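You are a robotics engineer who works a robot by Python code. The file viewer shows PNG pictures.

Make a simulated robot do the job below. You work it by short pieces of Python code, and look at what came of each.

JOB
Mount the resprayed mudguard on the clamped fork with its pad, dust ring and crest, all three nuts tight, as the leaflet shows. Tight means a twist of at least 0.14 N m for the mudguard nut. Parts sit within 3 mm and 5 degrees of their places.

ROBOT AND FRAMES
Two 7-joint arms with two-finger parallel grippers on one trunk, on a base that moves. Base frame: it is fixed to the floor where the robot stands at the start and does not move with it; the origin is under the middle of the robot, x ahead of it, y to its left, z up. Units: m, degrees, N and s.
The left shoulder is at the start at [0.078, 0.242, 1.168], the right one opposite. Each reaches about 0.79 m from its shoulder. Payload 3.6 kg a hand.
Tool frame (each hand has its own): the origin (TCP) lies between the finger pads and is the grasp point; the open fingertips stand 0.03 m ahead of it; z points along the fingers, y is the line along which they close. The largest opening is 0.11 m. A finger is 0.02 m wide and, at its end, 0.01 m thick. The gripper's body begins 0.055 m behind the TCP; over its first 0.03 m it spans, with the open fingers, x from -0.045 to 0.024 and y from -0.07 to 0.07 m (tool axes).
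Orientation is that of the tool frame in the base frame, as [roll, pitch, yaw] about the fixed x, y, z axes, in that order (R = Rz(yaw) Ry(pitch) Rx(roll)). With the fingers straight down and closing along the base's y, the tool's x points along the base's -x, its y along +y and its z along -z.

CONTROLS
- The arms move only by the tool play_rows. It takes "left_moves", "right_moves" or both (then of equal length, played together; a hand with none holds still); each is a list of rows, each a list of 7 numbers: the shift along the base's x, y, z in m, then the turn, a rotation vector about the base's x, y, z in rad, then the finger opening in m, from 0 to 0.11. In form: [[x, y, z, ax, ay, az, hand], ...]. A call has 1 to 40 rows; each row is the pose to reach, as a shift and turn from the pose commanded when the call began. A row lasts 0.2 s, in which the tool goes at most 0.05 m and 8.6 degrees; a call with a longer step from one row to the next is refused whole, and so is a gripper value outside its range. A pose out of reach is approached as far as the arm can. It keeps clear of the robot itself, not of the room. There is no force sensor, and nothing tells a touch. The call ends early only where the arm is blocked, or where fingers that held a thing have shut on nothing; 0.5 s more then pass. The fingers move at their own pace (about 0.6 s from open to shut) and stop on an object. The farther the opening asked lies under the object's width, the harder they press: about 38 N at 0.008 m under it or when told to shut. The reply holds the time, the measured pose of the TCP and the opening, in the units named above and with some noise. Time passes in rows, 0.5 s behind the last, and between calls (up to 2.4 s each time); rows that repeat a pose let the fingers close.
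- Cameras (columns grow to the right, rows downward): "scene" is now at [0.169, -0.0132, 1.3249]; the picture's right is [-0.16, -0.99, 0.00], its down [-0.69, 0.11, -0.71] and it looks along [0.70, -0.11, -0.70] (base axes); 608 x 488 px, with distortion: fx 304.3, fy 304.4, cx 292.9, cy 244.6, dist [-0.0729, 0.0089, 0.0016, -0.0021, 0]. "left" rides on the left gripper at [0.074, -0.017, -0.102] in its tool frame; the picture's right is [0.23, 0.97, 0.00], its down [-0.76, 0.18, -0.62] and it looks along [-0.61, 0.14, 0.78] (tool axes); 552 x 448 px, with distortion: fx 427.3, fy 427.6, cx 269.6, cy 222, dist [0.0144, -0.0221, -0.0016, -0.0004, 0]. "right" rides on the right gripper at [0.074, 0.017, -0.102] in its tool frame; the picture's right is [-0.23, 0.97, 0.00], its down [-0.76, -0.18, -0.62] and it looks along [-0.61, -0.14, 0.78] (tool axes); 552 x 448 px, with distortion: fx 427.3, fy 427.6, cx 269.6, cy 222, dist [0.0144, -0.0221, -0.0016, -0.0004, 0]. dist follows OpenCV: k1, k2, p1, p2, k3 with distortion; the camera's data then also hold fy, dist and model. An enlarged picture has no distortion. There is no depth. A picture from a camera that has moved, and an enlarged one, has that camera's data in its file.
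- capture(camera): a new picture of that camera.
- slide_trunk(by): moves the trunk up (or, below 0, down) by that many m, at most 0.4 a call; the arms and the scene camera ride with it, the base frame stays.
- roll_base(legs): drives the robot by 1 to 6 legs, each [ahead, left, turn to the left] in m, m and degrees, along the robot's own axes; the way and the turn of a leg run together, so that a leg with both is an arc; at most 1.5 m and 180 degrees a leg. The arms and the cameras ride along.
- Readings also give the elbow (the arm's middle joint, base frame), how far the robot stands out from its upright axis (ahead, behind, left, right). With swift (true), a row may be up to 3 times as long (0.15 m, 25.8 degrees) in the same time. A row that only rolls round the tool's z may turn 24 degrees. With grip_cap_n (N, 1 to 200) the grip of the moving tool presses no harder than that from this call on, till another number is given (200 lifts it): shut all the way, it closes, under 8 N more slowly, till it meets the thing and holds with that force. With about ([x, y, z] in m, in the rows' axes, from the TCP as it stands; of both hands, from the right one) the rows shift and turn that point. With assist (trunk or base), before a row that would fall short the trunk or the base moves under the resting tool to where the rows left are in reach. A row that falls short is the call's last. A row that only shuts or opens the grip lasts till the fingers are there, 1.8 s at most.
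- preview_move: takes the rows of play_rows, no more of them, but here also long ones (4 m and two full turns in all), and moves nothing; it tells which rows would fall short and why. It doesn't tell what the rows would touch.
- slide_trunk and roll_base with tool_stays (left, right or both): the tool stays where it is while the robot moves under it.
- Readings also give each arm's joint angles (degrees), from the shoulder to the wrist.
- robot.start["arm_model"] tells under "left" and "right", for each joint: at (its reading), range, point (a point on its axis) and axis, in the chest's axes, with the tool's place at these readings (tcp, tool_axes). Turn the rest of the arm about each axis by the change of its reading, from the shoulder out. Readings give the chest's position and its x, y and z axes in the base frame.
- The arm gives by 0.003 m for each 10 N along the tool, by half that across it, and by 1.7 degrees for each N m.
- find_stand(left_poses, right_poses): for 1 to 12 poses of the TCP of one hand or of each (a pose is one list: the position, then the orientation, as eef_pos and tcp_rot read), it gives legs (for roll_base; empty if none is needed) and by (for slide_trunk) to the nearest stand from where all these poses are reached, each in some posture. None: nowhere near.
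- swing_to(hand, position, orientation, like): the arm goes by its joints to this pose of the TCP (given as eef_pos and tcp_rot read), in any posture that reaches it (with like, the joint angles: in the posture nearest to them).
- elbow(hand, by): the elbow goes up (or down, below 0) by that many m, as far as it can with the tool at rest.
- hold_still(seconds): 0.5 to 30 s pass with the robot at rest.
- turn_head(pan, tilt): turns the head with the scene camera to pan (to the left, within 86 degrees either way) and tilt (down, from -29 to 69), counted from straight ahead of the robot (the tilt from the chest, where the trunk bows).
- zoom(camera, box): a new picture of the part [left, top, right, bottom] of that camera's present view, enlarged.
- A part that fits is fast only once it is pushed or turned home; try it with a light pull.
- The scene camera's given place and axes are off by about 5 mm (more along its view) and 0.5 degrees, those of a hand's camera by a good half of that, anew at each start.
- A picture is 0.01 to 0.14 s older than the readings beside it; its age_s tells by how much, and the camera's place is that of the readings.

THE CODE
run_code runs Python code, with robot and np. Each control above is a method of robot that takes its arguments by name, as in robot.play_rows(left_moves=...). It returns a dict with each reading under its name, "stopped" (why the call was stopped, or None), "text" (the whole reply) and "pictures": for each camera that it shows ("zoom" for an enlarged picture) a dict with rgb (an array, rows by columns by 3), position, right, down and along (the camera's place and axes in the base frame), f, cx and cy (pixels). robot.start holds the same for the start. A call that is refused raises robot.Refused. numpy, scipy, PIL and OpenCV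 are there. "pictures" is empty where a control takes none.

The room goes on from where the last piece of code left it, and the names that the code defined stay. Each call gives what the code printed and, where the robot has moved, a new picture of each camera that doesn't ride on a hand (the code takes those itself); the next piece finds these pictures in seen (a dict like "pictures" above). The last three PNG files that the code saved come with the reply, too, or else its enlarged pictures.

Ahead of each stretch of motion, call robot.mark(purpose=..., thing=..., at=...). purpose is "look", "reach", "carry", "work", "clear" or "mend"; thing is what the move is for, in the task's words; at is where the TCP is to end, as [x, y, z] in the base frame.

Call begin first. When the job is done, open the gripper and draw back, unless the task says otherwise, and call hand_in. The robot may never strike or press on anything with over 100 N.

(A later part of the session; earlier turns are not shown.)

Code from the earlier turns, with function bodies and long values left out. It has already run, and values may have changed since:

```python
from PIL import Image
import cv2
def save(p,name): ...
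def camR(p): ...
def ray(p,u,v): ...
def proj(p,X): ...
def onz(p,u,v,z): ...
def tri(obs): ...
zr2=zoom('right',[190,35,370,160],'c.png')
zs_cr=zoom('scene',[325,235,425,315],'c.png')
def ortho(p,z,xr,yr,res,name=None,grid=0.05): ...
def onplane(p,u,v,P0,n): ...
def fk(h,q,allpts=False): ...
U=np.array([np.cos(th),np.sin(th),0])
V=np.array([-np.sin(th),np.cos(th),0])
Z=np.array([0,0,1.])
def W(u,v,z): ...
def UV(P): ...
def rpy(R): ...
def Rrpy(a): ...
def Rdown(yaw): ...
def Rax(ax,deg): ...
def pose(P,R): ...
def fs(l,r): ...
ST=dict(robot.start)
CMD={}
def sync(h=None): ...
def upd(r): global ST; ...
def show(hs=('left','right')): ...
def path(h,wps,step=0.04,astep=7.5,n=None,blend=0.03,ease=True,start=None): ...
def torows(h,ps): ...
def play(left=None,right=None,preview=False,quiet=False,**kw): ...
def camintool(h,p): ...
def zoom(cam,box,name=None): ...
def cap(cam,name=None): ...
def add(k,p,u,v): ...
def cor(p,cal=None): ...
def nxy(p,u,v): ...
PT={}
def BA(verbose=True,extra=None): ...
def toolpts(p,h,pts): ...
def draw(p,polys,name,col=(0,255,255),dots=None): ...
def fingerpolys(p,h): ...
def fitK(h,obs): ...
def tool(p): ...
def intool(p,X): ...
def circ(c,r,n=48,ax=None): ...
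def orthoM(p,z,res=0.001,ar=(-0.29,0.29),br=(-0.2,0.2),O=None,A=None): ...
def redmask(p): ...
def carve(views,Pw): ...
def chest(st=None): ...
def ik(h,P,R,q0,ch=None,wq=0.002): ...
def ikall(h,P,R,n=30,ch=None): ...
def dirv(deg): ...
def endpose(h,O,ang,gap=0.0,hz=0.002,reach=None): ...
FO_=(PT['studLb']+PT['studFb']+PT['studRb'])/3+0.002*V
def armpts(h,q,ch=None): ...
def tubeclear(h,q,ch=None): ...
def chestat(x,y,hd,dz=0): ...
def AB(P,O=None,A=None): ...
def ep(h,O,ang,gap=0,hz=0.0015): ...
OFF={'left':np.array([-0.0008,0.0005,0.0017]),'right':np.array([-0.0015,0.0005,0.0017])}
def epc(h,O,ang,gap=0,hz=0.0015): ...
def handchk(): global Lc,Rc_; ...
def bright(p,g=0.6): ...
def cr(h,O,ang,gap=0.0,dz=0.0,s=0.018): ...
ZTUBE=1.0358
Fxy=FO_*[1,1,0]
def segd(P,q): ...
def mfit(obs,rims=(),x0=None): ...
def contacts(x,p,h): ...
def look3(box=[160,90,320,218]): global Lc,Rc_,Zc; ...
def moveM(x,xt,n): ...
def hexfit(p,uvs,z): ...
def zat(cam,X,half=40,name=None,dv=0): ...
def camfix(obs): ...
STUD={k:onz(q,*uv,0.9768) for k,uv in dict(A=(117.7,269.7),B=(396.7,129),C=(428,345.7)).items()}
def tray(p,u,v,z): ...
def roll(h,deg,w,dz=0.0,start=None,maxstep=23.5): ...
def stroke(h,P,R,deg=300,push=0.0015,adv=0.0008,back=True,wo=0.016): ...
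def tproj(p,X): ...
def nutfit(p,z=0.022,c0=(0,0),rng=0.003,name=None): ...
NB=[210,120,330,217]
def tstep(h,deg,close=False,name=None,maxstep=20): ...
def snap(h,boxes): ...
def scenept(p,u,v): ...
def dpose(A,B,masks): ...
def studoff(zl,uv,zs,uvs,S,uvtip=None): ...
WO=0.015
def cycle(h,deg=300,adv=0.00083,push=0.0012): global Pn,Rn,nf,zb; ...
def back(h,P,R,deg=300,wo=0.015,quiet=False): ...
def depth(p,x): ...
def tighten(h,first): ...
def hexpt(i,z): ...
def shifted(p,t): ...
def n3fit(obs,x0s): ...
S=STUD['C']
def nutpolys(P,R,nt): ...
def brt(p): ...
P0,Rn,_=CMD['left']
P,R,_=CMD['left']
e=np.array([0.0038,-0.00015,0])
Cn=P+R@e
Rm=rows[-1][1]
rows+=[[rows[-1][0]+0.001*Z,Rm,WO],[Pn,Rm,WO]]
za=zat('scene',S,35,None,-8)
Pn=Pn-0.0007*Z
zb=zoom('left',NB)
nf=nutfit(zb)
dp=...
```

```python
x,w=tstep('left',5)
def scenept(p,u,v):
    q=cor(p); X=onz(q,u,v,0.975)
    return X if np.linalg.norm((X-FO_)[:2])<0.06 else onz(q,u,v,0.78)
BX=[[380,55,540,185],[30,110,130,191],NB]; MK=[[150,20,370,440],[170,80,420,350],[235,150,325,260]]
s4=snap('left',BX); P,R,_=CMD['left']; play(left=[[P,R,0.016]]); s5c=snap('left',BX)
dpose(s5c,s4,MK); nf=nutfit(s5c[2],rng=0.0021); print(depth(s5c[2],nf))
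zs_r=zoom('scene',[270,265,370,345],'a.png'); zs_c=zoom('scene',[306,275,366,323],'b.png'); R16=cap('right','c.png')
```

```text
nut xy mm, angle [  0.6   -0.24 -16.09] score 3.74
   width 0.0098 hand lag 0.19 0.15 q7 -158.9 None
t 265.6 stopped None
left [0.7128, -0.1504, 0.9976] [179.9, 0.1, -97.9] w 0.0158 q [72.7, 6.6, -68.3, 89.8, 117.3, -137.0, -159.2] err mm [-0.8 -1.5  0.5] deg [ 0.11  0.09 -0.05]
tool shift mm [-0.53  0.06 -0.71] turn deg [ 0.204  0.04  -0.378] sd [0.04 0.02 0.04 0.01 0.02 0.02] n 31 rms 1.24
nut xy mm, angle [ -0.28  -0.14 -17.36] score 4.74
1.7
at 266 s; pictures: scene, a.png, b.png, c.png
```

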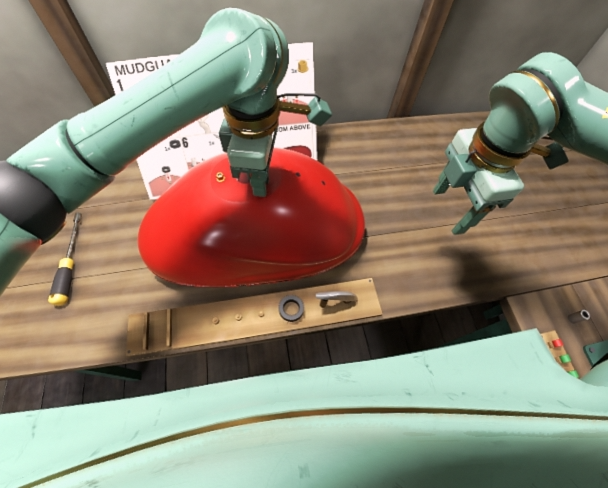

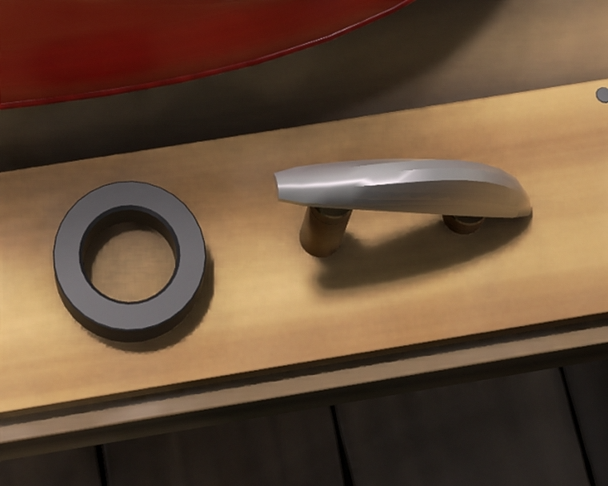

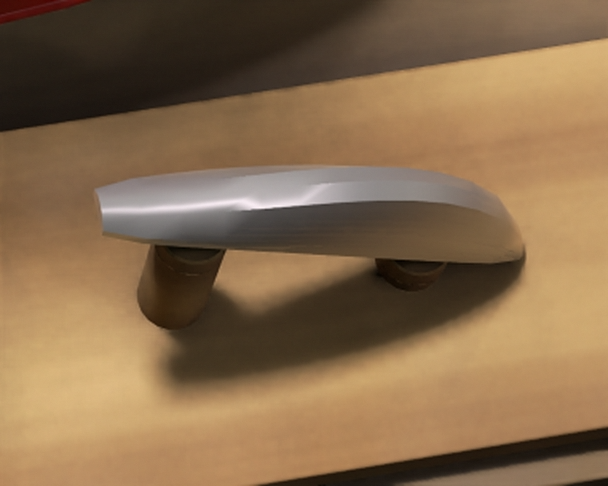

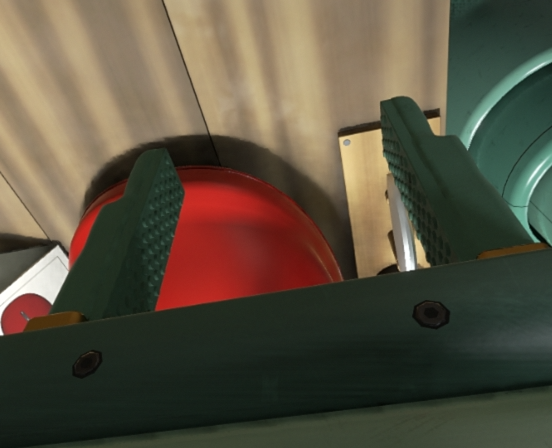

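```python
q=cor(zs_r); ZR=0.7897
print(onz(q,129.5,254,ZR),np.linalg.norm(onz(q,53,257,ZR)-onz(q,205,255,ZR)),np.linalg.norm(onz(q,79.5,256,ZR)-onz(q,180,253,ZR)))
RG=PT['ring'].copy(); P,R,_=CMD['left']
G=RG+0.0195*Z-OFF['right']
pl=path('left',[(P+0.03*Z,),(P+0.10*Z-0.03*U,),(W(0.56,0.10,1.10),None,0.06)],blend=0.02)
pr=path('right',[(G+0.14*Z-0.03*V,Rdown(98.7),0.064),(G+0.03*Z,)],n=len(pl)+1)
robot.mark(purpose='reach',thing='dust ring',at=list(G))
pv=play(left=pl,right=pr,preview=True)
if 'every row' in pv['text']: r=play(left=pl,right=pr)
R17=cap('right'); print(intool(R17,RG)*1000); draw(brt(R17),[circ(RG,0.0155),circ(RG,0.0238)],'a.png');
```

```text
[ 0.5639 -0.1969  0.7897] 0.04946789985443911 0.03273322547958405
every row is in reach
t 269.7 stopped None
left [0.5382, 0.1836, 1.1019] [-179.9, 0.2, -98.1] w 0.0589 q [49.4, 74.9, -23.7, 134.5, 155.3, -146.6, -172.9] err mm [-0.2  0.   1.9] deg [ 0.18 -0.13 -0.25]
right [0.5646, -0.1978, 0.8391] [-179.9, -0.2, -81.1] w 0.0656 q [60.3, 21.3, -94.6, 115.7, -162.8, 108.7, 150.4] err mm [-0.5 -0.1  1.6] deg [-0.18 -0.13  0.2 ]
[-0.254   0.0891 52.1128]
at 270 s; pictures: scene, a.png
```

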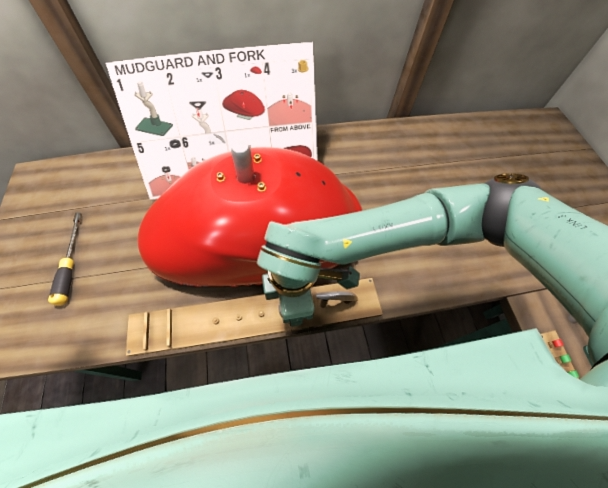

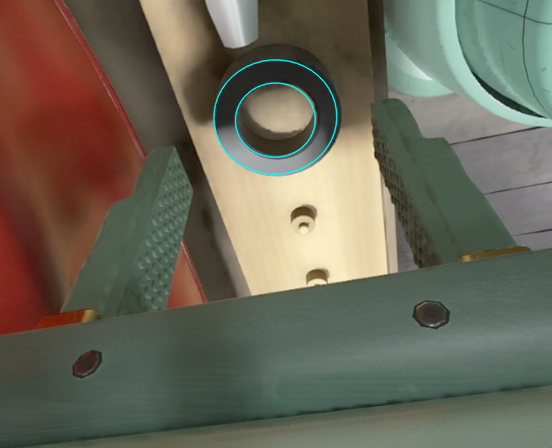

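```python
P0,Rg,_=CMD['right']; G=P0+Rg@np.array([-0.0002,0.0006,0.0325])
robot.mark(purpose='reach',thing='dust ring',at=list(G))
r=play(right=path('right',[(G,)],n=4)+[[G,Rg,0.035]],grip_cap_n=200)
if 0.045<ST['right_width']<0.052:
    H=Fxy+(ZTUBE+0.008+0.017+0.0195)*Z-OFF['right']*[0.3,1,1]
    robot.mark(purpose='carry',thing='dust ring',at=list(Fxy+1.004*Z))
    pr=path('right',[(G+0.06*Z,),(G+0.20*Z+0.03*U,),(H+0.03*Z-0.05*U,),(H+0.015*Z,),(H,)],blend=0.015)
    pv=play(right=pr,preview=True)
    if 'every row' in pv['text']: r=play(right=pr)
    zr18=zoom('right',[165,50,395,237]); Image.fromarray(bright(zr18)).save('a.png'); zs18=zat('scene',Fxy+1.05*Z,40); Image.fromarray(bright(zs18)).save('b.png'); print(intool(zr18,Fxy+ZTUBE*Z)*1000)
```

```text
t 271.4 stopped None
right [0.5648, -0.1984, 0.8068] [-180.0, -0.2, -81.1] w 0.0484 q [56.7, 20.9, -95.6, 111.1, -164.6, 104.4, 149.9] err mm [ 0.3 -0.8  1.8] deg [-0.2  -0.03  0.2 ]
every row is in reach
t 274.4 stopped None
right [0.7422, -0.1209, 1.0809] [-179.9, -0.2, -81.1] w 0.0484 q [95.2, 7.4, -80.8, 81.3, -135.1, 122.8, 120.3] err mm [ 0.3 -0.8  2.3] deg [-0.18 -0.13  0.2 ]
[-1.5788  0.6379 46.6721]
at 274 s; pictures: scene, a.png, b.png
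```

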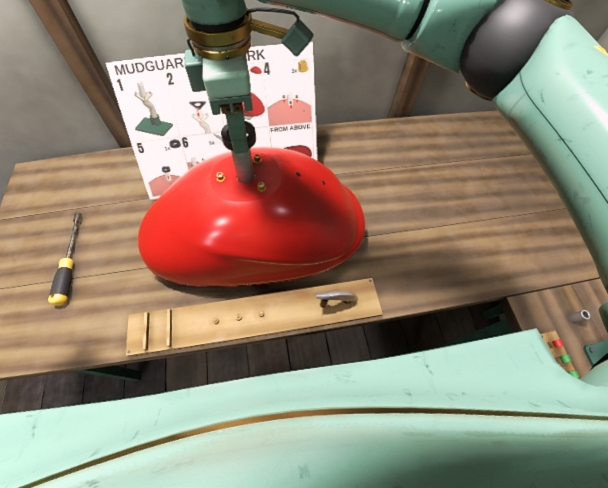

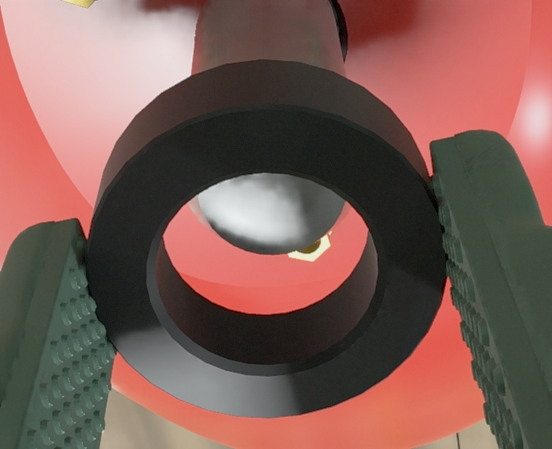

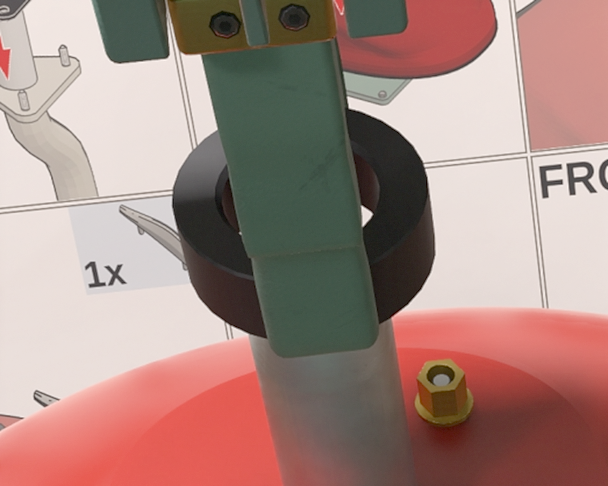

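```python
def side(q,uv,C):
    o,dd=ray(q,*uv); n=np.cross(Z,dd); n/=np.linalg.norm(n); return round(float((o-C)@n)*1000,2),n.round(2)
q=cor(zs18)
print('scene tube',[side(q,uv,Fxy) for uv in[(252,345),(280,480),(394,330),(412,480)]]); print('scene ring',[side(q,uv,Fxy) for uv in[(174,215),(183,260),(429,190),(435,245)]])
q=cor(zr18); P_,R_=tool(zr18); Cr=P_+R_@[0,0,0.028]
print('hand tube',[side(q,uv,Cr) for uv in[(193,65),(198,15),(345,60),(334,12),(190,203),(348,205)]]); print('hand ring',[side(q,uv,Cr) for uv in[(90,240),(99,190),(440,210),(422,160)]])
draw(brt(zr18),[circ(P_+R_@[0,0,0.0196],0.0245),circ(P_+R_@[0,0,0.0196],0.0163),circ(Fxy+ZTUBE*Z,0.012)],'a.png');
```

```text
scene tube [(15.0, array([-0.24,  0.97,  0.  ])), (15.65, array([-0.25,  0.97,  0.  ])), (-14.67, array([-0.16,  0.99,  0.  ])), (-13.6, array([-0.17,  0.99,  0.  ]))]
scene ring [(24.0, array([-0.27,  0.96,  0.  ])), (24.46, array([-0.27,  0.96,  0.  ])), (-25.56, array([-0.13,  0.99,  0.  ])), (-25.4, array([-0.13,  0.99,  0.  ]))]
hand tube [(-13.13, array([-0.98,  0.22,  0.  ])), (-13.3, array([-0.97,  0.22,  0.  ])), (16.41, array([-0.98, -0.18,  0.  ])), (16.14, array([-0.99, -0.17,  0.  ])), (-11.21, array([-0.98,  0.2 ,  0.  ])), (12.69, array([-0.99, -0.13,  0.  ]))]
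hand ring [(-24.15, array([-0.93,  0.37,  0.  ])), (-24.56, array([-0.93,  0.37,  0.  ])), (24.98, array([-0.96, -0.29,  0.  ])), (24.6, array([-0.96, -0.29,  0.  ]))]
at 274 s; pictures: a.png
```

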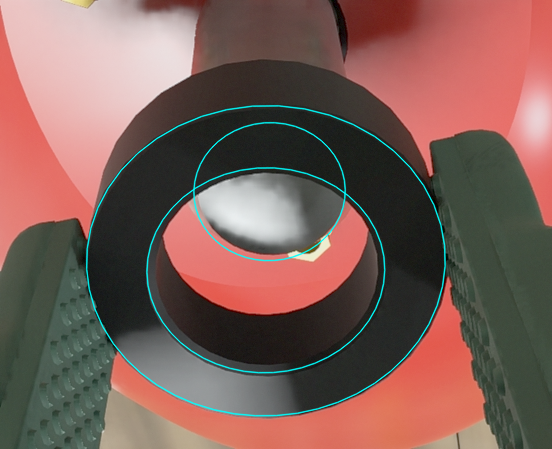

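```python
P0,Rg,_=CMD['right']; Pa=P0+np.array([-0.001,0.0009,0])
robot.mark(purpose='work',thing='dust ring',at=list(Pa-0.080*Z))
r=play(right=[[Pa-dz*Z,Rg,0.035] for dz in(0.004,0.010,0.016,0.024,0.035,0.047,0.059,0.068,0.074,0.078,0.080)])
zr19=zoom('right',[165,50,395,237]); P_,R_=tool(zr19); print(P_)
draw(brt(zr19),[circ(P_+R_@[0,0,0.0196],0.0245)],'a.png'); zs19=zat('scene',Fxy+0.99*Z,42); draw(brt(zs19),[circ(Fxy+0.9685*Z,0.0248)],'b.png');
```

```text
t 277.0 stopped None
right [0.7402, -0.1196, 1.0022] [-179.9, -0.2, -81.1] w 0.0484 q [86.4, 7.5, -83.2, 81.6, -139.1, 115.3, 124.0] err mm [-0.7 -0.4  3.6] deg [-0.18 -0.13  0.2 ]
[ 0.7396 -0.1209  1.0048]
at 277 s; pictures: scene, a.png, b.png
```

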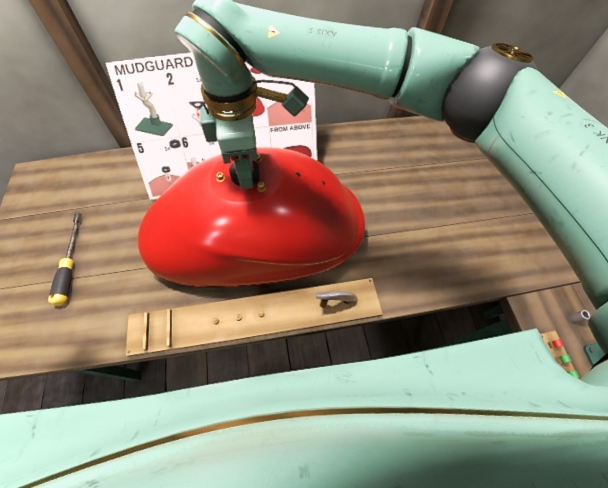

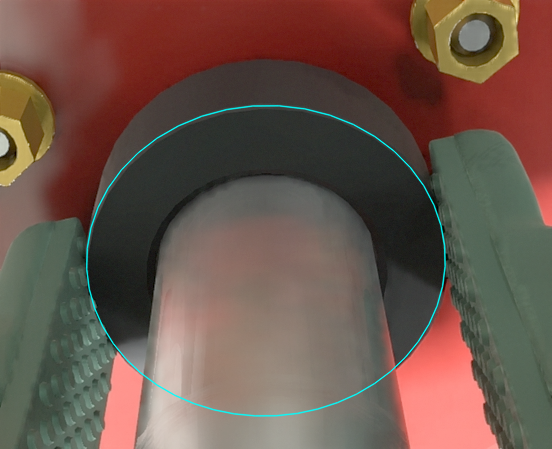

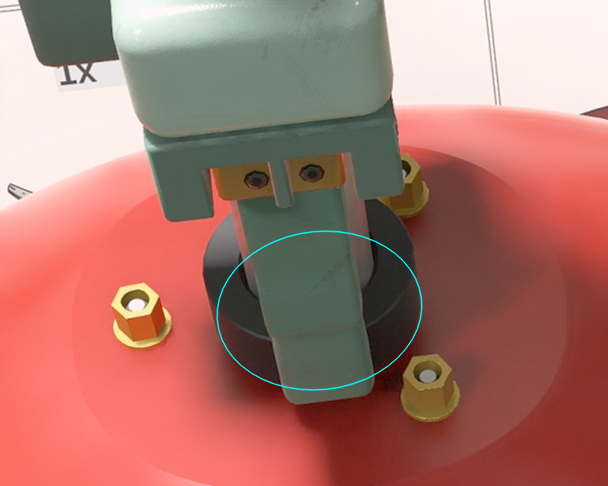

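```python
def track(a,b,box):
    ga,gb=[cv2.cvtColor(bright(p),cv2.COLOR_RGB2GRAY).astype(np.float32) for p in(a,b)]
    m=cv2.matchTemplate(gb,ga[box[1]:box[3],box[0]:box[2]],cv2.TM_CCOEFF_NORMED); _,s,_,(x,y)=cv2.minMaxLoc(m)
    def sub(l,c,r_): return 0.5*(l-r_)/(l-2*c+r_)
    dx=sub(*m[y,x-1:x+2]) if 0<x<m.shape[1]-1 else 0; dy=sub(*m[y-1:y+2,x]) if 0<y<m.shape[0]-1 else 0
    return np.array([x+dx-box[0],y+dy-box[1]]),round(s,2)
def dzhand(a,b,X,half=45):
    uv=proj(cor(a),X)[0]; fl,s=track(a,b,[int(uv[0]-half),int(uv[1]-half),int(uv[0]+half),int(uv[1]+half)]); j=proj(cor(a),X-0.001*Z)[0]-uv
    return round(float(fl@j/(j@j)),2),s
BXr=[280,15,440,145]; NC=STUD['C']+0.0015*Z
ref=zoom('right',BXr); Pc=CMD['right'][0]
robot.mark(purpose='work',thing='dust ring',at=list(Pc-0.005*Z))
r=play(right=[[Pc-0.0025*Z,Rg,0.035],[Pc-0.005*Z,Rg,0.035]]); z1=zoom('right',BXr); print('pressed: hand rose',dzhand(ref,z1,NC))
r=play(right=[[Pc,Rg,0.035],[Pc+0.004*Z,Rg,0.035]]); z2=zoom('right',BXr); print('pulled: hand rose',dzhand(ref,z2,NC))
Image.fromarray(np.hstack([bright(p)[:,60:460] for p in(ref,z1,z2)])).save('a.png')
```

```text
t 277.7 stopped None
right [0.7402, -0.1196, 1.0022] [-179.9, -0.2, -81.1] w 0.0484 q [86.3, 7.4, -83.3, 81.2, -139.0, 115.2, 123.8] err mm [-0.7 -0.4  8.6] deg [-0.18 -0.13  0.2 ]
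pressed: hand rose (-0.02, 1.0)
t 278.3 stopped None
right [0.7403, -0.1195, 1.0022] [180.0, -0.2, -81.0] w 0.0484 q [86.5, 7.5, -83.3, 81.5, -138.9, 115.3, 124.0] err mm [-0.6 -0.3 -0.4] deg [-0.2  -0.03  0.3 ]
pulled: hand rose (0.08, 0.98)
at 278 s; pictures: scene, a.png
```

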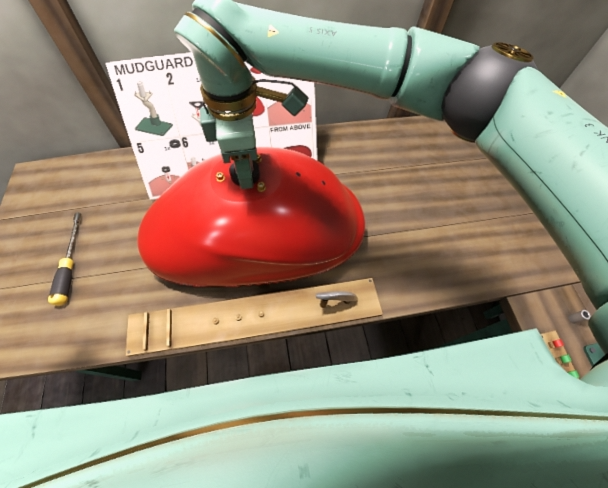

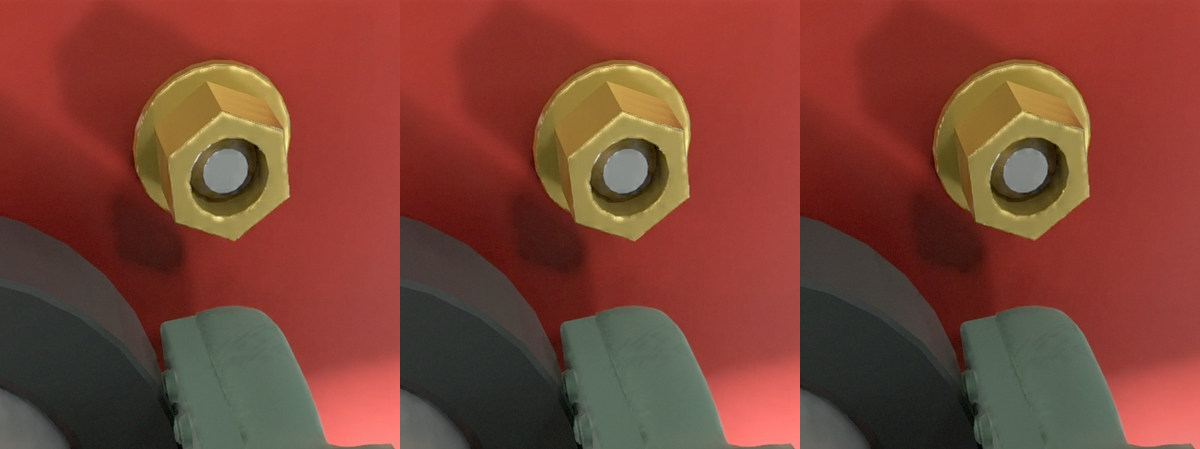

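```python
CR={}
for k,o in dict(b1=[(zs_cr,262,283),(zr2,296.5,190),(zs_c,169,301)],b2=[(zs_cr,373,254),(zr2,187,232),(zs_c,408,264)],t1=[(zs_cr,282.5,210),(zs_c,189,243)],t2=[(zs_cr,378,237),(zs_c,412,246)],
     rear=[(zs_cr,245,186),(zr2,354,238),(zs_c,100,212)],nose=[(zs_cr,427,243),(zr2,136,249),(zs_c,524,250)]).items():
    X,e=tri([(cor(p),u,v) for p,u,v in o]); CR[k]=X; print(k,UV(X),e)
def sideview(p,u0,vr,zr,res=0.0002):
    vs=np.arange(vr[1],vr[0],-res); zs=np.arange(zr[1],zr[0],-res); Vv,Zz=np.meshgrid(vs,zs)
    uv=proj(cor(p),u0*U+np.outer(Vv.ravel(),V)+np.outer(Zz.ravel(),Z)).reshape(len(zs),len(vs),2).astype(np.float32)
    im=cv2.remap(bright(p),uv[...,0],uv[...,1],cv2.INTER_CUBIC)
    for gv in np.arange(np.ceil(vr[0]*100),vr[1]*100)/100:
        c=int(round((vr[1]-gv)/res)); cv2.putText(im,f'{gv:.2f}',(c-16,10),0,0.33,(0,255,255),1)
        for gz in np.arange(np.ceil(zr[0]*100),zr[1]*100)/100:
            r_=int(round((zr[1]-gz)/res)); cv2.circle(im,(c,r_),1,(0,255,255),-1); cv2.putText(im,f'{gz:.2f}',(0,r_+4),0,0.33,(0,255,255),1)
    return im
u0=(UV(CR['b1'])[0]+UV(CR['b2'])[0])/2
Image.fromarray(np.hstack([sideview(p,u0,(-0.42,-0.31),(0.76,0.84)) for p in(zs_cr,zr2)])).save('a.png')
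zs_g=zoom('scene',[282,155,342,203],'b.png')
```

```text
b1 [ 0.5257 -0.3443  0.7758] [0.2, 0.7, 0.6]
b2 [ 0.5256 -0.3936  0.7757] [0.4, 0.8, 0.5]
t1 [ 0.5236 -0.3421  0.8229] [0.3, 0.3]
t2 [ 0.5259 -0.3924  0.7871] [0.3, 0.3]
rear [ 0.5266 -0.3246  0.8391] [0.1, 0.4, 0.3]
nose [ 0.5246 -0.4173  0.7755] [0.2, 0.6, 0.4]
at 278 s; pictures: a.png, b.png
```

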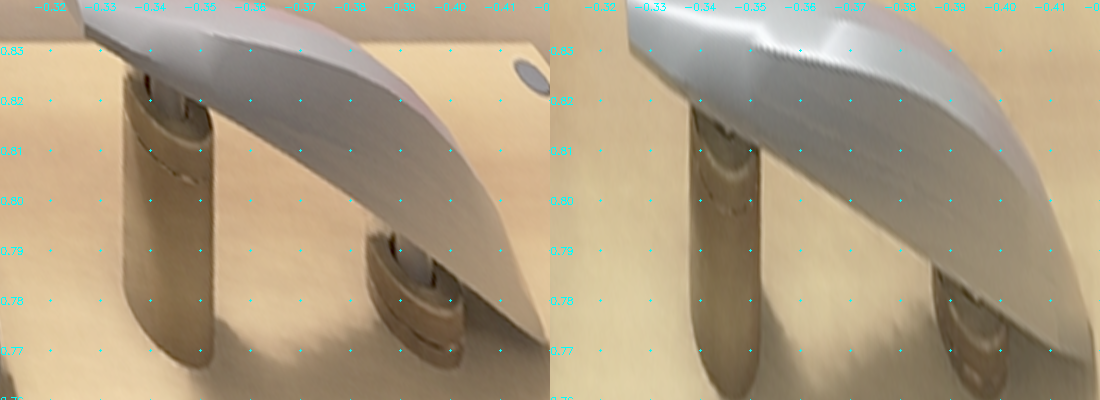

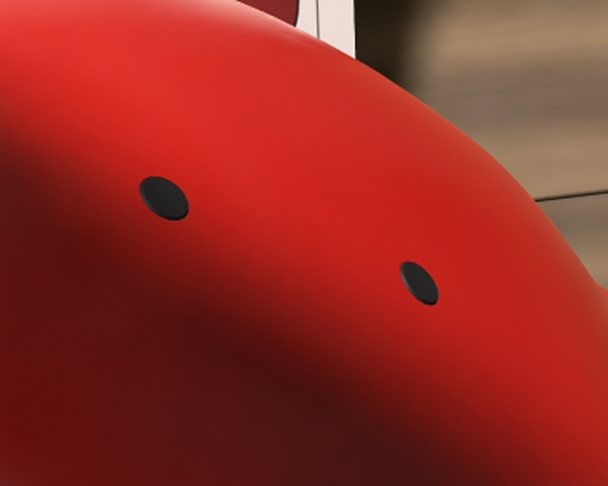

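```python
P,R,_=CMD['right']; Rc=Rax(np.cross(Z,-V),32)@Rdown(98.7); print(Rc[:,2])
tipc=W(0.5256,-0.3685,0.8184); Gc=tipc-0.0295*Rc[:,2]-OFF['right']*[0.3,1,1.3]
robot.mark(purpose='clear',thing='dust ring',at=list(P+0.04*Z))
r=play(right=[[P-0.001*Z,R,0.06]],quiet=True)
robot.mark(purpose='reach',thing='crest',at=list(Gc))
pr=path('right',[(P+0.04*Z,),(P+0.06*Z-0.06*V,),(W(0.55,-0.41,0.99),Rc,0.03),(Gc-0.04*Rc[:,2],)],blend=0.02)
pv=play(right=pr,preview=True)
if 'every row' in pv['text']: r=play(right=pr)
R20=cap('right'); print(intool(R20,tipc)*1000)
draw(brt(R20),[np.array([W(0.5256+s*0.0062,v,z) for v,z in((-0.344,0.829),(-0.37,0.812),(-0.393,0.797))]) for s in(1,-1)],'a.png',dots=[CR['rear'],CR['nose'],PT['peg3'],PT['peg2']]); zs20=zat('scene',Fxy+0.99*Z,42,'b.png')
```

```text
[-0.0802  0.5238 -0.848 ]
every row is in reach
t 282.1 stopped None
right [0.5814, -0.3213, 0.8761] [-179.9, 32.0, -80.9] w 0.0303 q [29.5, 62.2, -58.1, 130.7, -130.6, 67.7, 126.2] err mm [0.1 0.4 1. ] deg [ 0.01 -0.08  0.35]
[ 0.2147 -0.7878 70.4372]
at 282 s; pictures: scene, a.png, b.png
```

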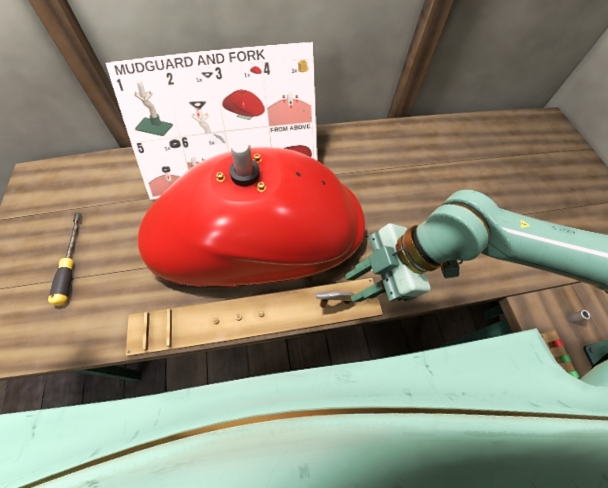

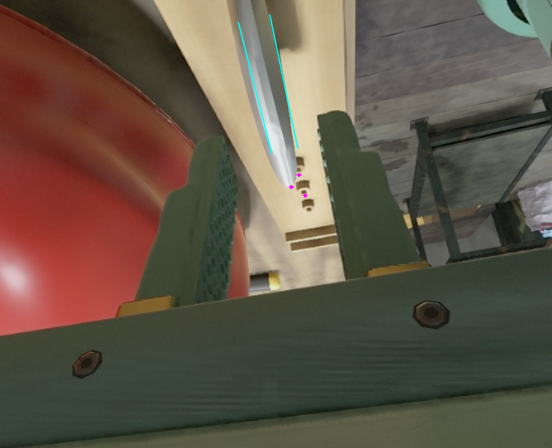

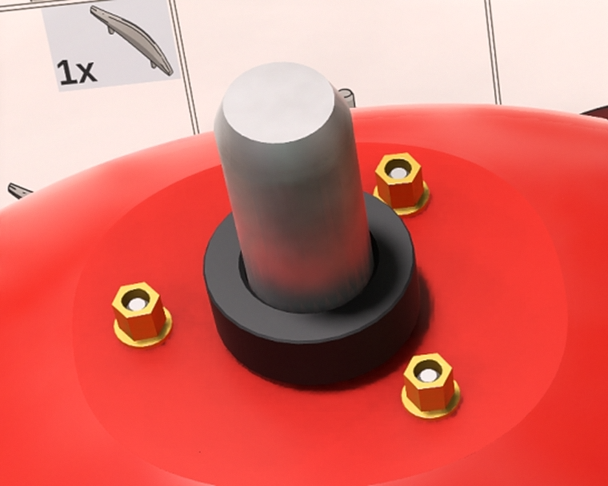

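```python
q=cor(zs_g); G1=onz(q,164,198,0.9557); G2=onz(q,419,283,0.923); print(UV(G1),UV(G2),np.degrees(np.arctan2(*(G1-G2)[1::-1])),np.degrees(np.arctan2(*(Fxy-G2)[1::-1])))
P0,Rc,_=CMD['right']; G=P0+Rc@np.array([0.0002,-0.0016,0.0409])
robot.mark(purpose='reach',thing='crest',at=list(G))
r=play(right=path('right',[(G,)],n=4)+[[G,Rc,0.0]])
R21=cap('right'); print(intool(R21,tipc)*1000); zs21=zoom('scene',[306,270,376,326],'b.png')
if 0.006<ST['right_width']<0.016:
    sh=(G1+G2)/2-W(0.5256,-0.3685,0.813); Rc2=Rax(Z,0.5)@Rc
    robot.mark(purpose='carry',thing='crest',at=list(G+sh))
    pr=[[G+dz*Z,Rc,0.0] for dz in(0.004,0.012,0.026)]
    pr+=path('right',[(G+0.09*Z,),(G+sh+0.06*Z-0.08*U,Rc2),(G+sh+0.05*Z,)],start=pr[-1],blend=0.02,ease=False,step=0.033)
    pr+=path('right',[(G+sh+0.026*Z,)],start=pr[-1],n=2)
    pv=play(right=pr,preview=True)
    if 'every row' in pv['text']: r=play(right=pr)
    R22=cap('right'); Image.fromarray(np.hstack([bright(R21),bright(R22)])).save('a.png'); zs22=zoom('scene',[275,130,360,198]); Image.fromarray(bright(zs22)).save('c.png')
```

```text
[ 0.7148 -0.3214  0.9557] [ 0.7149 -0.3708  0.923 ] 98.81837540302087 98.73677476512954
t 283.6 stopped None
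right [0.5791, -0.301, 0.8426] [-180.0, 32.0, -80.9] w 0.0145 q [27.9, 56.0, -60.8, 125.4, -135.7, 66.6, 126.4] err mm [-0.5 -0.8  2.3] deg [ 0.  -0.   0.4]
[-0.9325  0.5657 29.5521]
every row is in reach
t 286.9 stopped None
right [0.762, -0.249, 0.9931] [-179.6, 31.9, -80.5] w 0.0145 q [63.0, 39.3, -57.6, 99.7, -121.4, 93.7, 111.3] err mm [-1.3  0.4  0.4] deg [-0.04 -0.35  0.09]
at 287 s; pictures: scene, b.png, a.png, c.png
```

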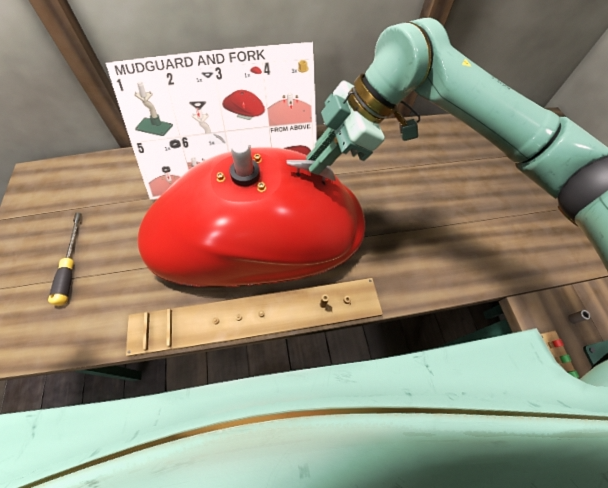

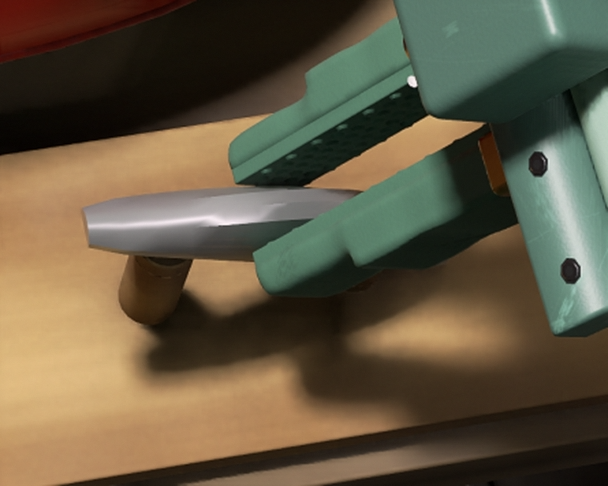

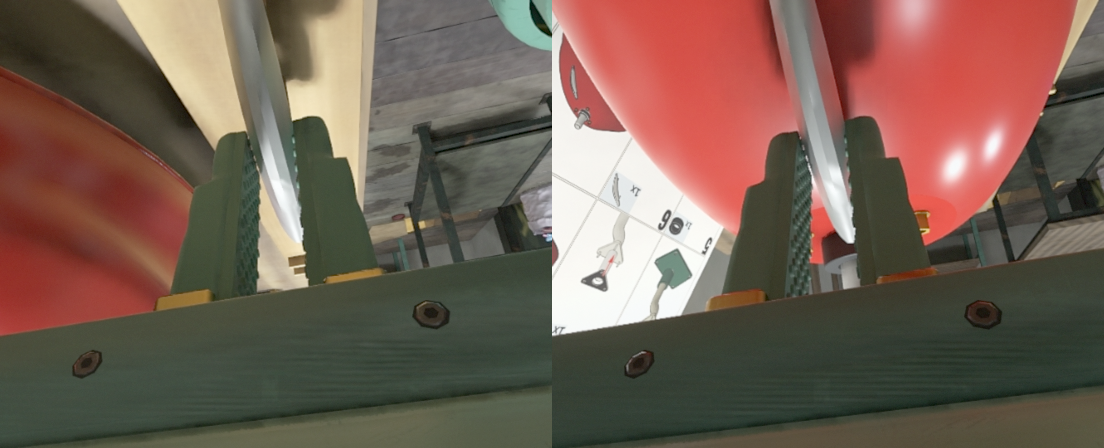

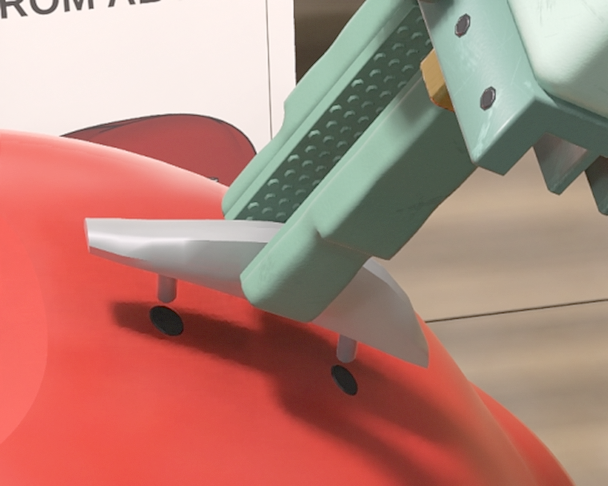

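```python
zr22=zoom('right',[240,175,400,305]); zs22=zoom('scene',[285,150,340,194])
draw(brt(zr22),[circ(STUD['C']*[1,1,0]+0.9699*Z,0.007),circ(Fxy+0.9855*Z,0.0245),circ(Fxy+0.9855*Z,0.0148)],'a.png');
P_,R_=tool(zr22); w=0.0145/2+0.0009
tips=[P_+np.array([[.0097,s*w,0],[.0097,s*w,.0295],[-.0097,s*w,.0295],[-.0097,s*w,0]])@R_.T for s in(1,-1)]
draw(brt(zs22),tips+[np.array([g,g+0.03*Z]) for g in(G1,G2)],'b.png');
print(UV(P_+R_@[0,0,0.035]),UV(R_.T),UV(np.array(ST['right_eef_pos'])+R_@[0,0,0.035]))
zr22b=zoom('right',[180,0,340,130]); draw(brt(zr22b),[P_+np.array([[x_,s*0.0075,0.033] for x_ in(0.0,0.03)])@R_.T for s in(1,-1)],'c.png');
```

```text
[ 0.7157 -0.3446  0.966 ] [[ 0.0099 -0.8494 -0.5277]
 [-0.9999 -0.0099 -0.003 ]
 [-0.0027  0.5277 -0.8494]] [ 0.7155 -0.3429  0.9634]
at 287 s; pictures: a.png, b.png, c.png
```

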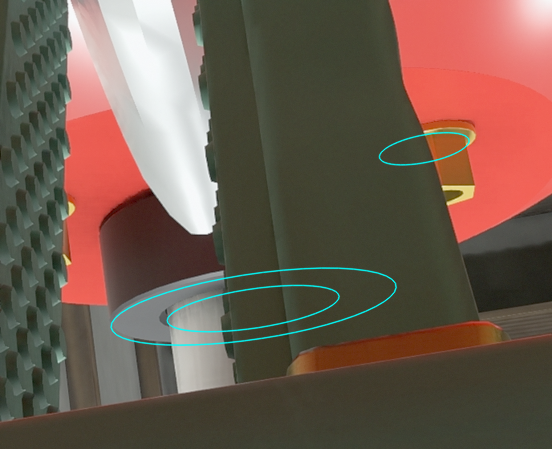

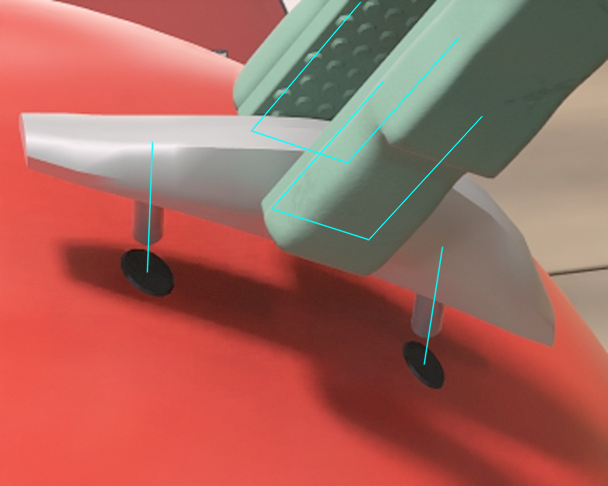

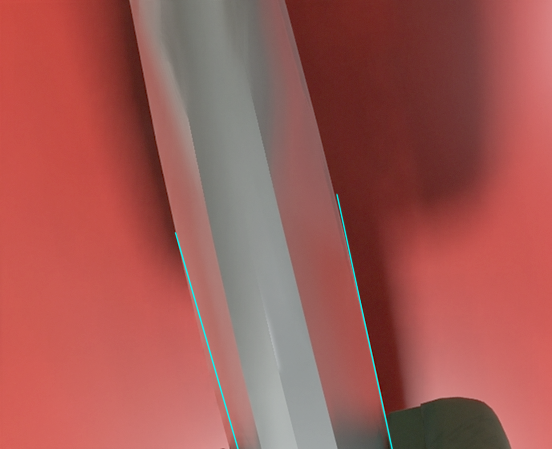

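```python
P0,Rc2,_=CMD['right']; Pa=P0-0.0013*U+0.0002*V
robot.mark(purpose='carry',thing='crest',at=list(Pa-0.024*Z))
r=play(right=[[Pa-dz*Z,Rc2,0.0] for dz in(0.002,0.006,0.010,0.015)])
zr23=zoom('right',[240,175,400,305]); zs23=zoom('scene',[285,150,340,194]); print(track(zs22,zs23,[10,100,110,185]),track(zr22,zr23,[140,170,225,245]))
draw(brt(zs23),[np.array([g,g+0.03*Z]) for g in(G1,G2)],'b.png');
draw(brt(zr23),[circ(STUD['C']*[1,1,0]+0.9699*Z,0.007),circ(Fxy+0.9855*Z,0.0245),circ(Fxy+0.9855*Z,0.0148)],'a.png');
```

```text
t 288.1 stopped None
right [0.7602, -0.2491, 0.9794] [-179.8, 31.8, -80.7] w 0.0145 q [61.4, 39.2, -57.9, 99.2, -121.8, 92.2, 111.0] err mm [-1.8  0.3  1.7] deg [-0.17 -0.2  -0.01]
(array([ 1.189 , 69.7463], dtype=float32), 0.96) (array([-0.3121, -0.2024], dtype=float32), 0.89)
at 288 s; pictures: scene, b.png, a.png
```

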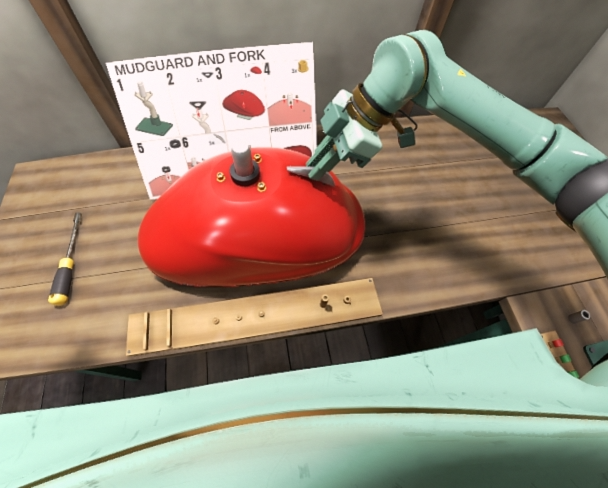

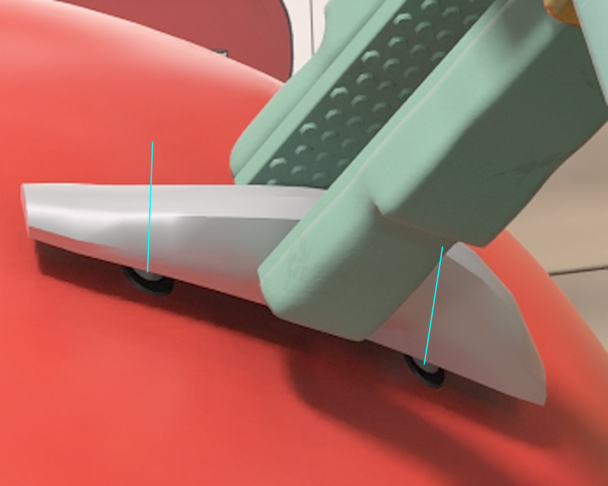

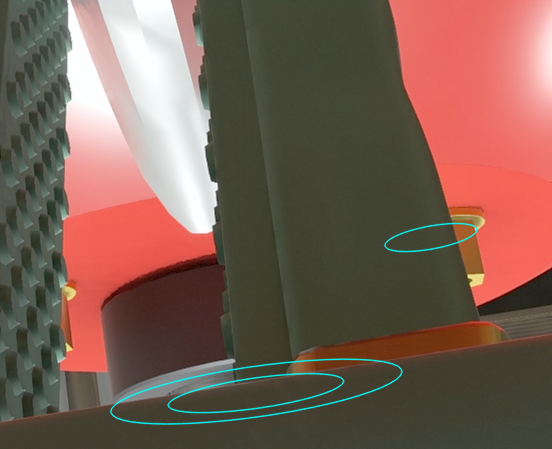

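```python
def cstate():
    global zrc,zsc
    zrc=zoom('right',[240,175,400,305]); zsc=zoom('scene',[285,150,340,194])
    bg=track(zs23,zsc,[255,12,345,95])[0]
    print('rear',track(zs23,zsc,[10,170,90,235])[0]-bg,'nose',track(zs23,zsc,[490,330,560,410])[0]-bg,'finger',track(zs23,zsc,[250,40,400,160])[0]-bg,'in hand',track(zr22,zrc,[140,170,205,245]))
    Image.fromarray(bright(zsc)).save('b.png'); Image.fromarray(bright(zrc)).save('a.png')
robot.mark(purpose='work',thing='crest',at=list(Pa-0.026*Z))
r=play(right=[[Pa-dz*Z,Rc2,0.0] for dz in(0.019,0.023,0.0265)]); cstate()
```

```text
t 288.8 stopped None
right [0.7609, -0.2495, 0.9717] [-179.9, 32.3, -80.9] w 0.0143 q [60.6, 39.0, -57.9, 98.5, -121.7, 91.3, 110.5] err mm [-1.1 -0.1  5.5] deg [ 0.31 -0.04 -0.15]
rear [ 0.661  28.4146] nose [-175.7086  -30.4922] finger [-2.7208 30.7379] in hand (array([0.5293, 0.9345], dtype=float32), 0.91)
at 289 s; pictures: scene, b.png, a.png
```

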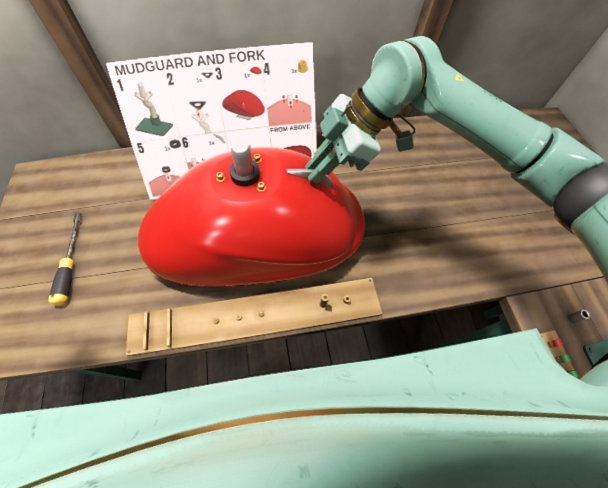

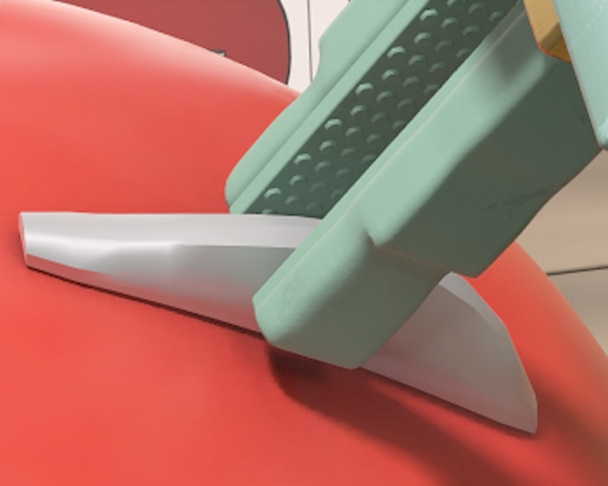

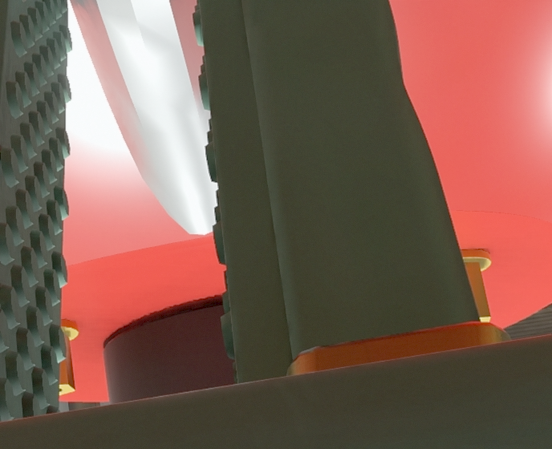

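```python
r=play(right=[[Pa-dz*Z,Rc2,0.0] for dz in(0.0295,0.0325)]); cstate()
```

```text
t 289.4 stopped None
right [0.7608, -0.2496, 0.9715] [-179.7, 32.5, -80.6] w 0.0143 q [60.3, 39.0, -57.7, 98.4, -121.4, 90.9, 110.2] err mm [-1.2 -0.2 11.3] deg [ 0.53 -0.17  0.04]
rear [ 0.8058 26.612 ] nose [-176.2581  -30.7446] finger [-2.1687 30.873 ] in hand (array([-1.6468,  0.0324], dtype=float32), 0.92)
at 289 s; pictures: scene, b.png, a.png
```

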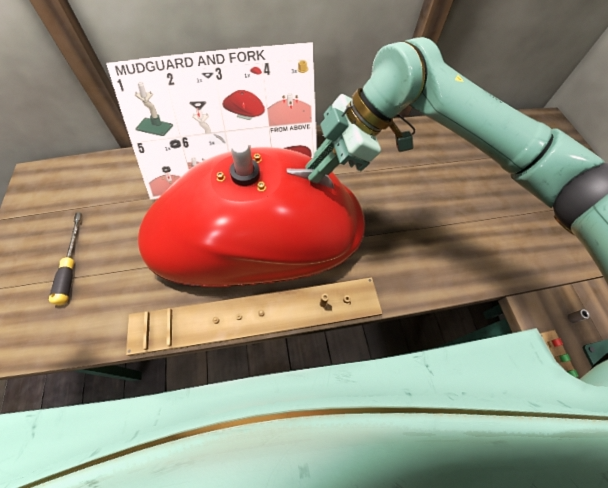

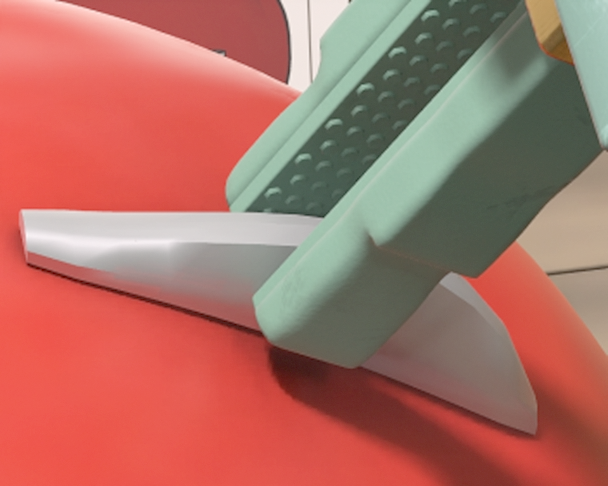

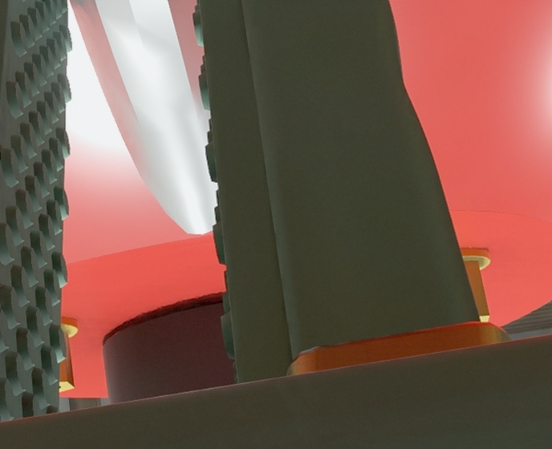

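```python
q=cor(zsc)
for hw in (0.007,0.008):
    E=UV([onplane(q,*uv,W(0.715-hw,0,0),U) for uv in[(100,286),(150,299),(200,313),(250,328),(380,373),(430,392),(480,412)]])
    print(hw,'gap at pins mm',[(np.interp(-UV(g)[1],-E[:,1],E[:,2])-g[2])*1000 for g in(G1,G2)], 'mid',np.interp(0.346,-E[:,1],E[:,2]))
P_,R_=tool(zrc); print('tip edge',UV([P_+R_@[s*0.01,0,0.0295] for s in(-1,0,1)]))
r=play(right=[[Pa-dz*Z,Rc2,0.0] for dz in(0.026,0.021,0.0185)]); cstate()
```

```text
0.007 gap at pins mm [np.float64(0.09767921908054866), np.float64(-0.04335928520893262)] mid 0.9403060224320218
0.008 gap at pins mm [np.float64(1.1708926879198112), np.float64(0.9852268485424087)] mid 0.9413559876253457
tip edge [[ 0.7139 -0.3389  0.9535]
 [ 0.714  -0.3474  0.9481]
 [ 0.7141 -0.3558  0.9427]]
t 290.2 stopped None
right [0.7609, -0.2493, 0.9717] [-180.0, 31.8, -80.8] w 0.0143 q [60.8, 39.1, -58.1, 98.9, -122.0, 91.6, 110.9] err mm [-1.1  0.1 -2.5] deg [-0.2  -0.03 -0.  ]
rear [ 0.3759 29.2443] nose [-176.0238  -28.6429] finger [-2.993  32.4895] in hand (array([-0.2144,  3.2722], dtype=float32), 0.91)
at 290 s; pictures: scene, b.png, a.png
```

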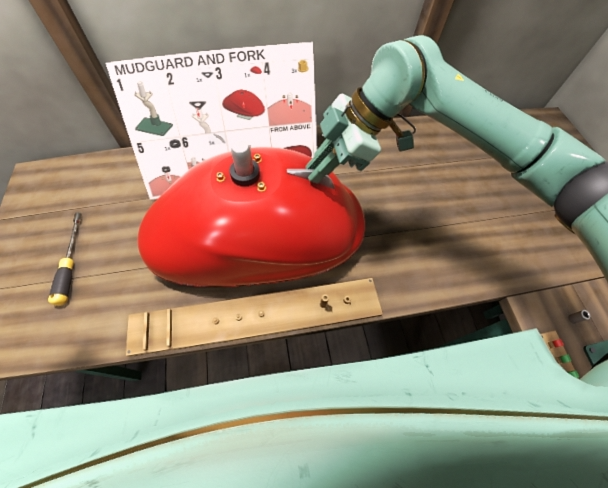

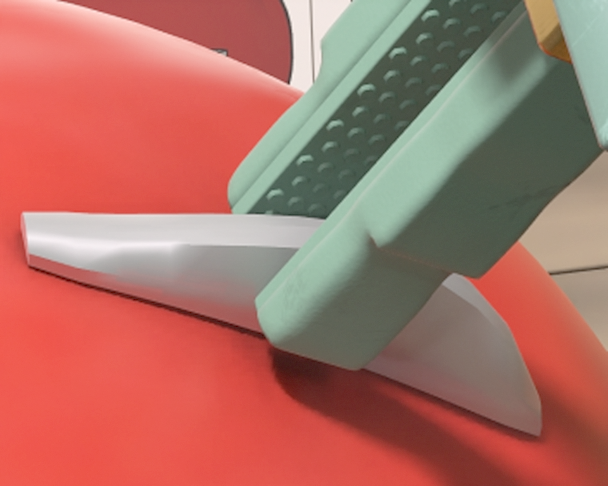

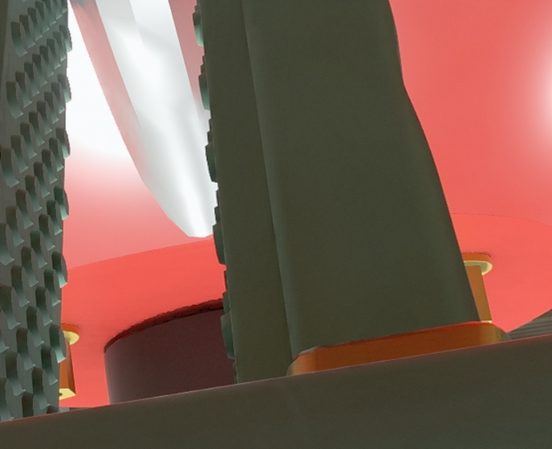

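```python
Pz=Pa-0.0215*Z; End=W(0.58,-0.58,1.09)
robot.mark(purpose='clear',thing='crest',at=list(End))
pr=[[Pz,Rc2,0.0],[Pz,Rc2,0.035]]; pr+=path('right',[(Pz-0.05*Rc2[:,2],),(End,Rax(np.cross(Z,-V),12)@Rdown(98.7),0.08)],start=pr[-1],blend=0.02)
pv=play(right=pr,preview=True)
if 'every row' in pv['text']: r=play(right=pr)
zf1=zoom('scene',[200,120,350,240],'a.png'); zf2=zoom('scene',[275,145,345,201],'b.png'); zf3=zoom('scene',[30,30,430,350],'c.png')
print(UV([onz(cor(cap('scene')),*uv,0.778) for uv in[(58,305),(78,214)]]))
```

```text
every row is in reach
t 293.2 stopped None
right [0.6606, -0.4861, 1.0916] [-179.6, 12.0, -81.2] w 0.0784 q [70.5, 82.9, -52.4, 126.4, -114.2, 114.0, 95.7] err mm [-0.5 -0.5  1.6] deg [ 0.06 -0.39  0.02]
[[0.608  0.193  0.778 ]
 [0.8331 0.1873 0.778 ]]
at 293 s; pictures: scene, a.png, b.png, c.png
```

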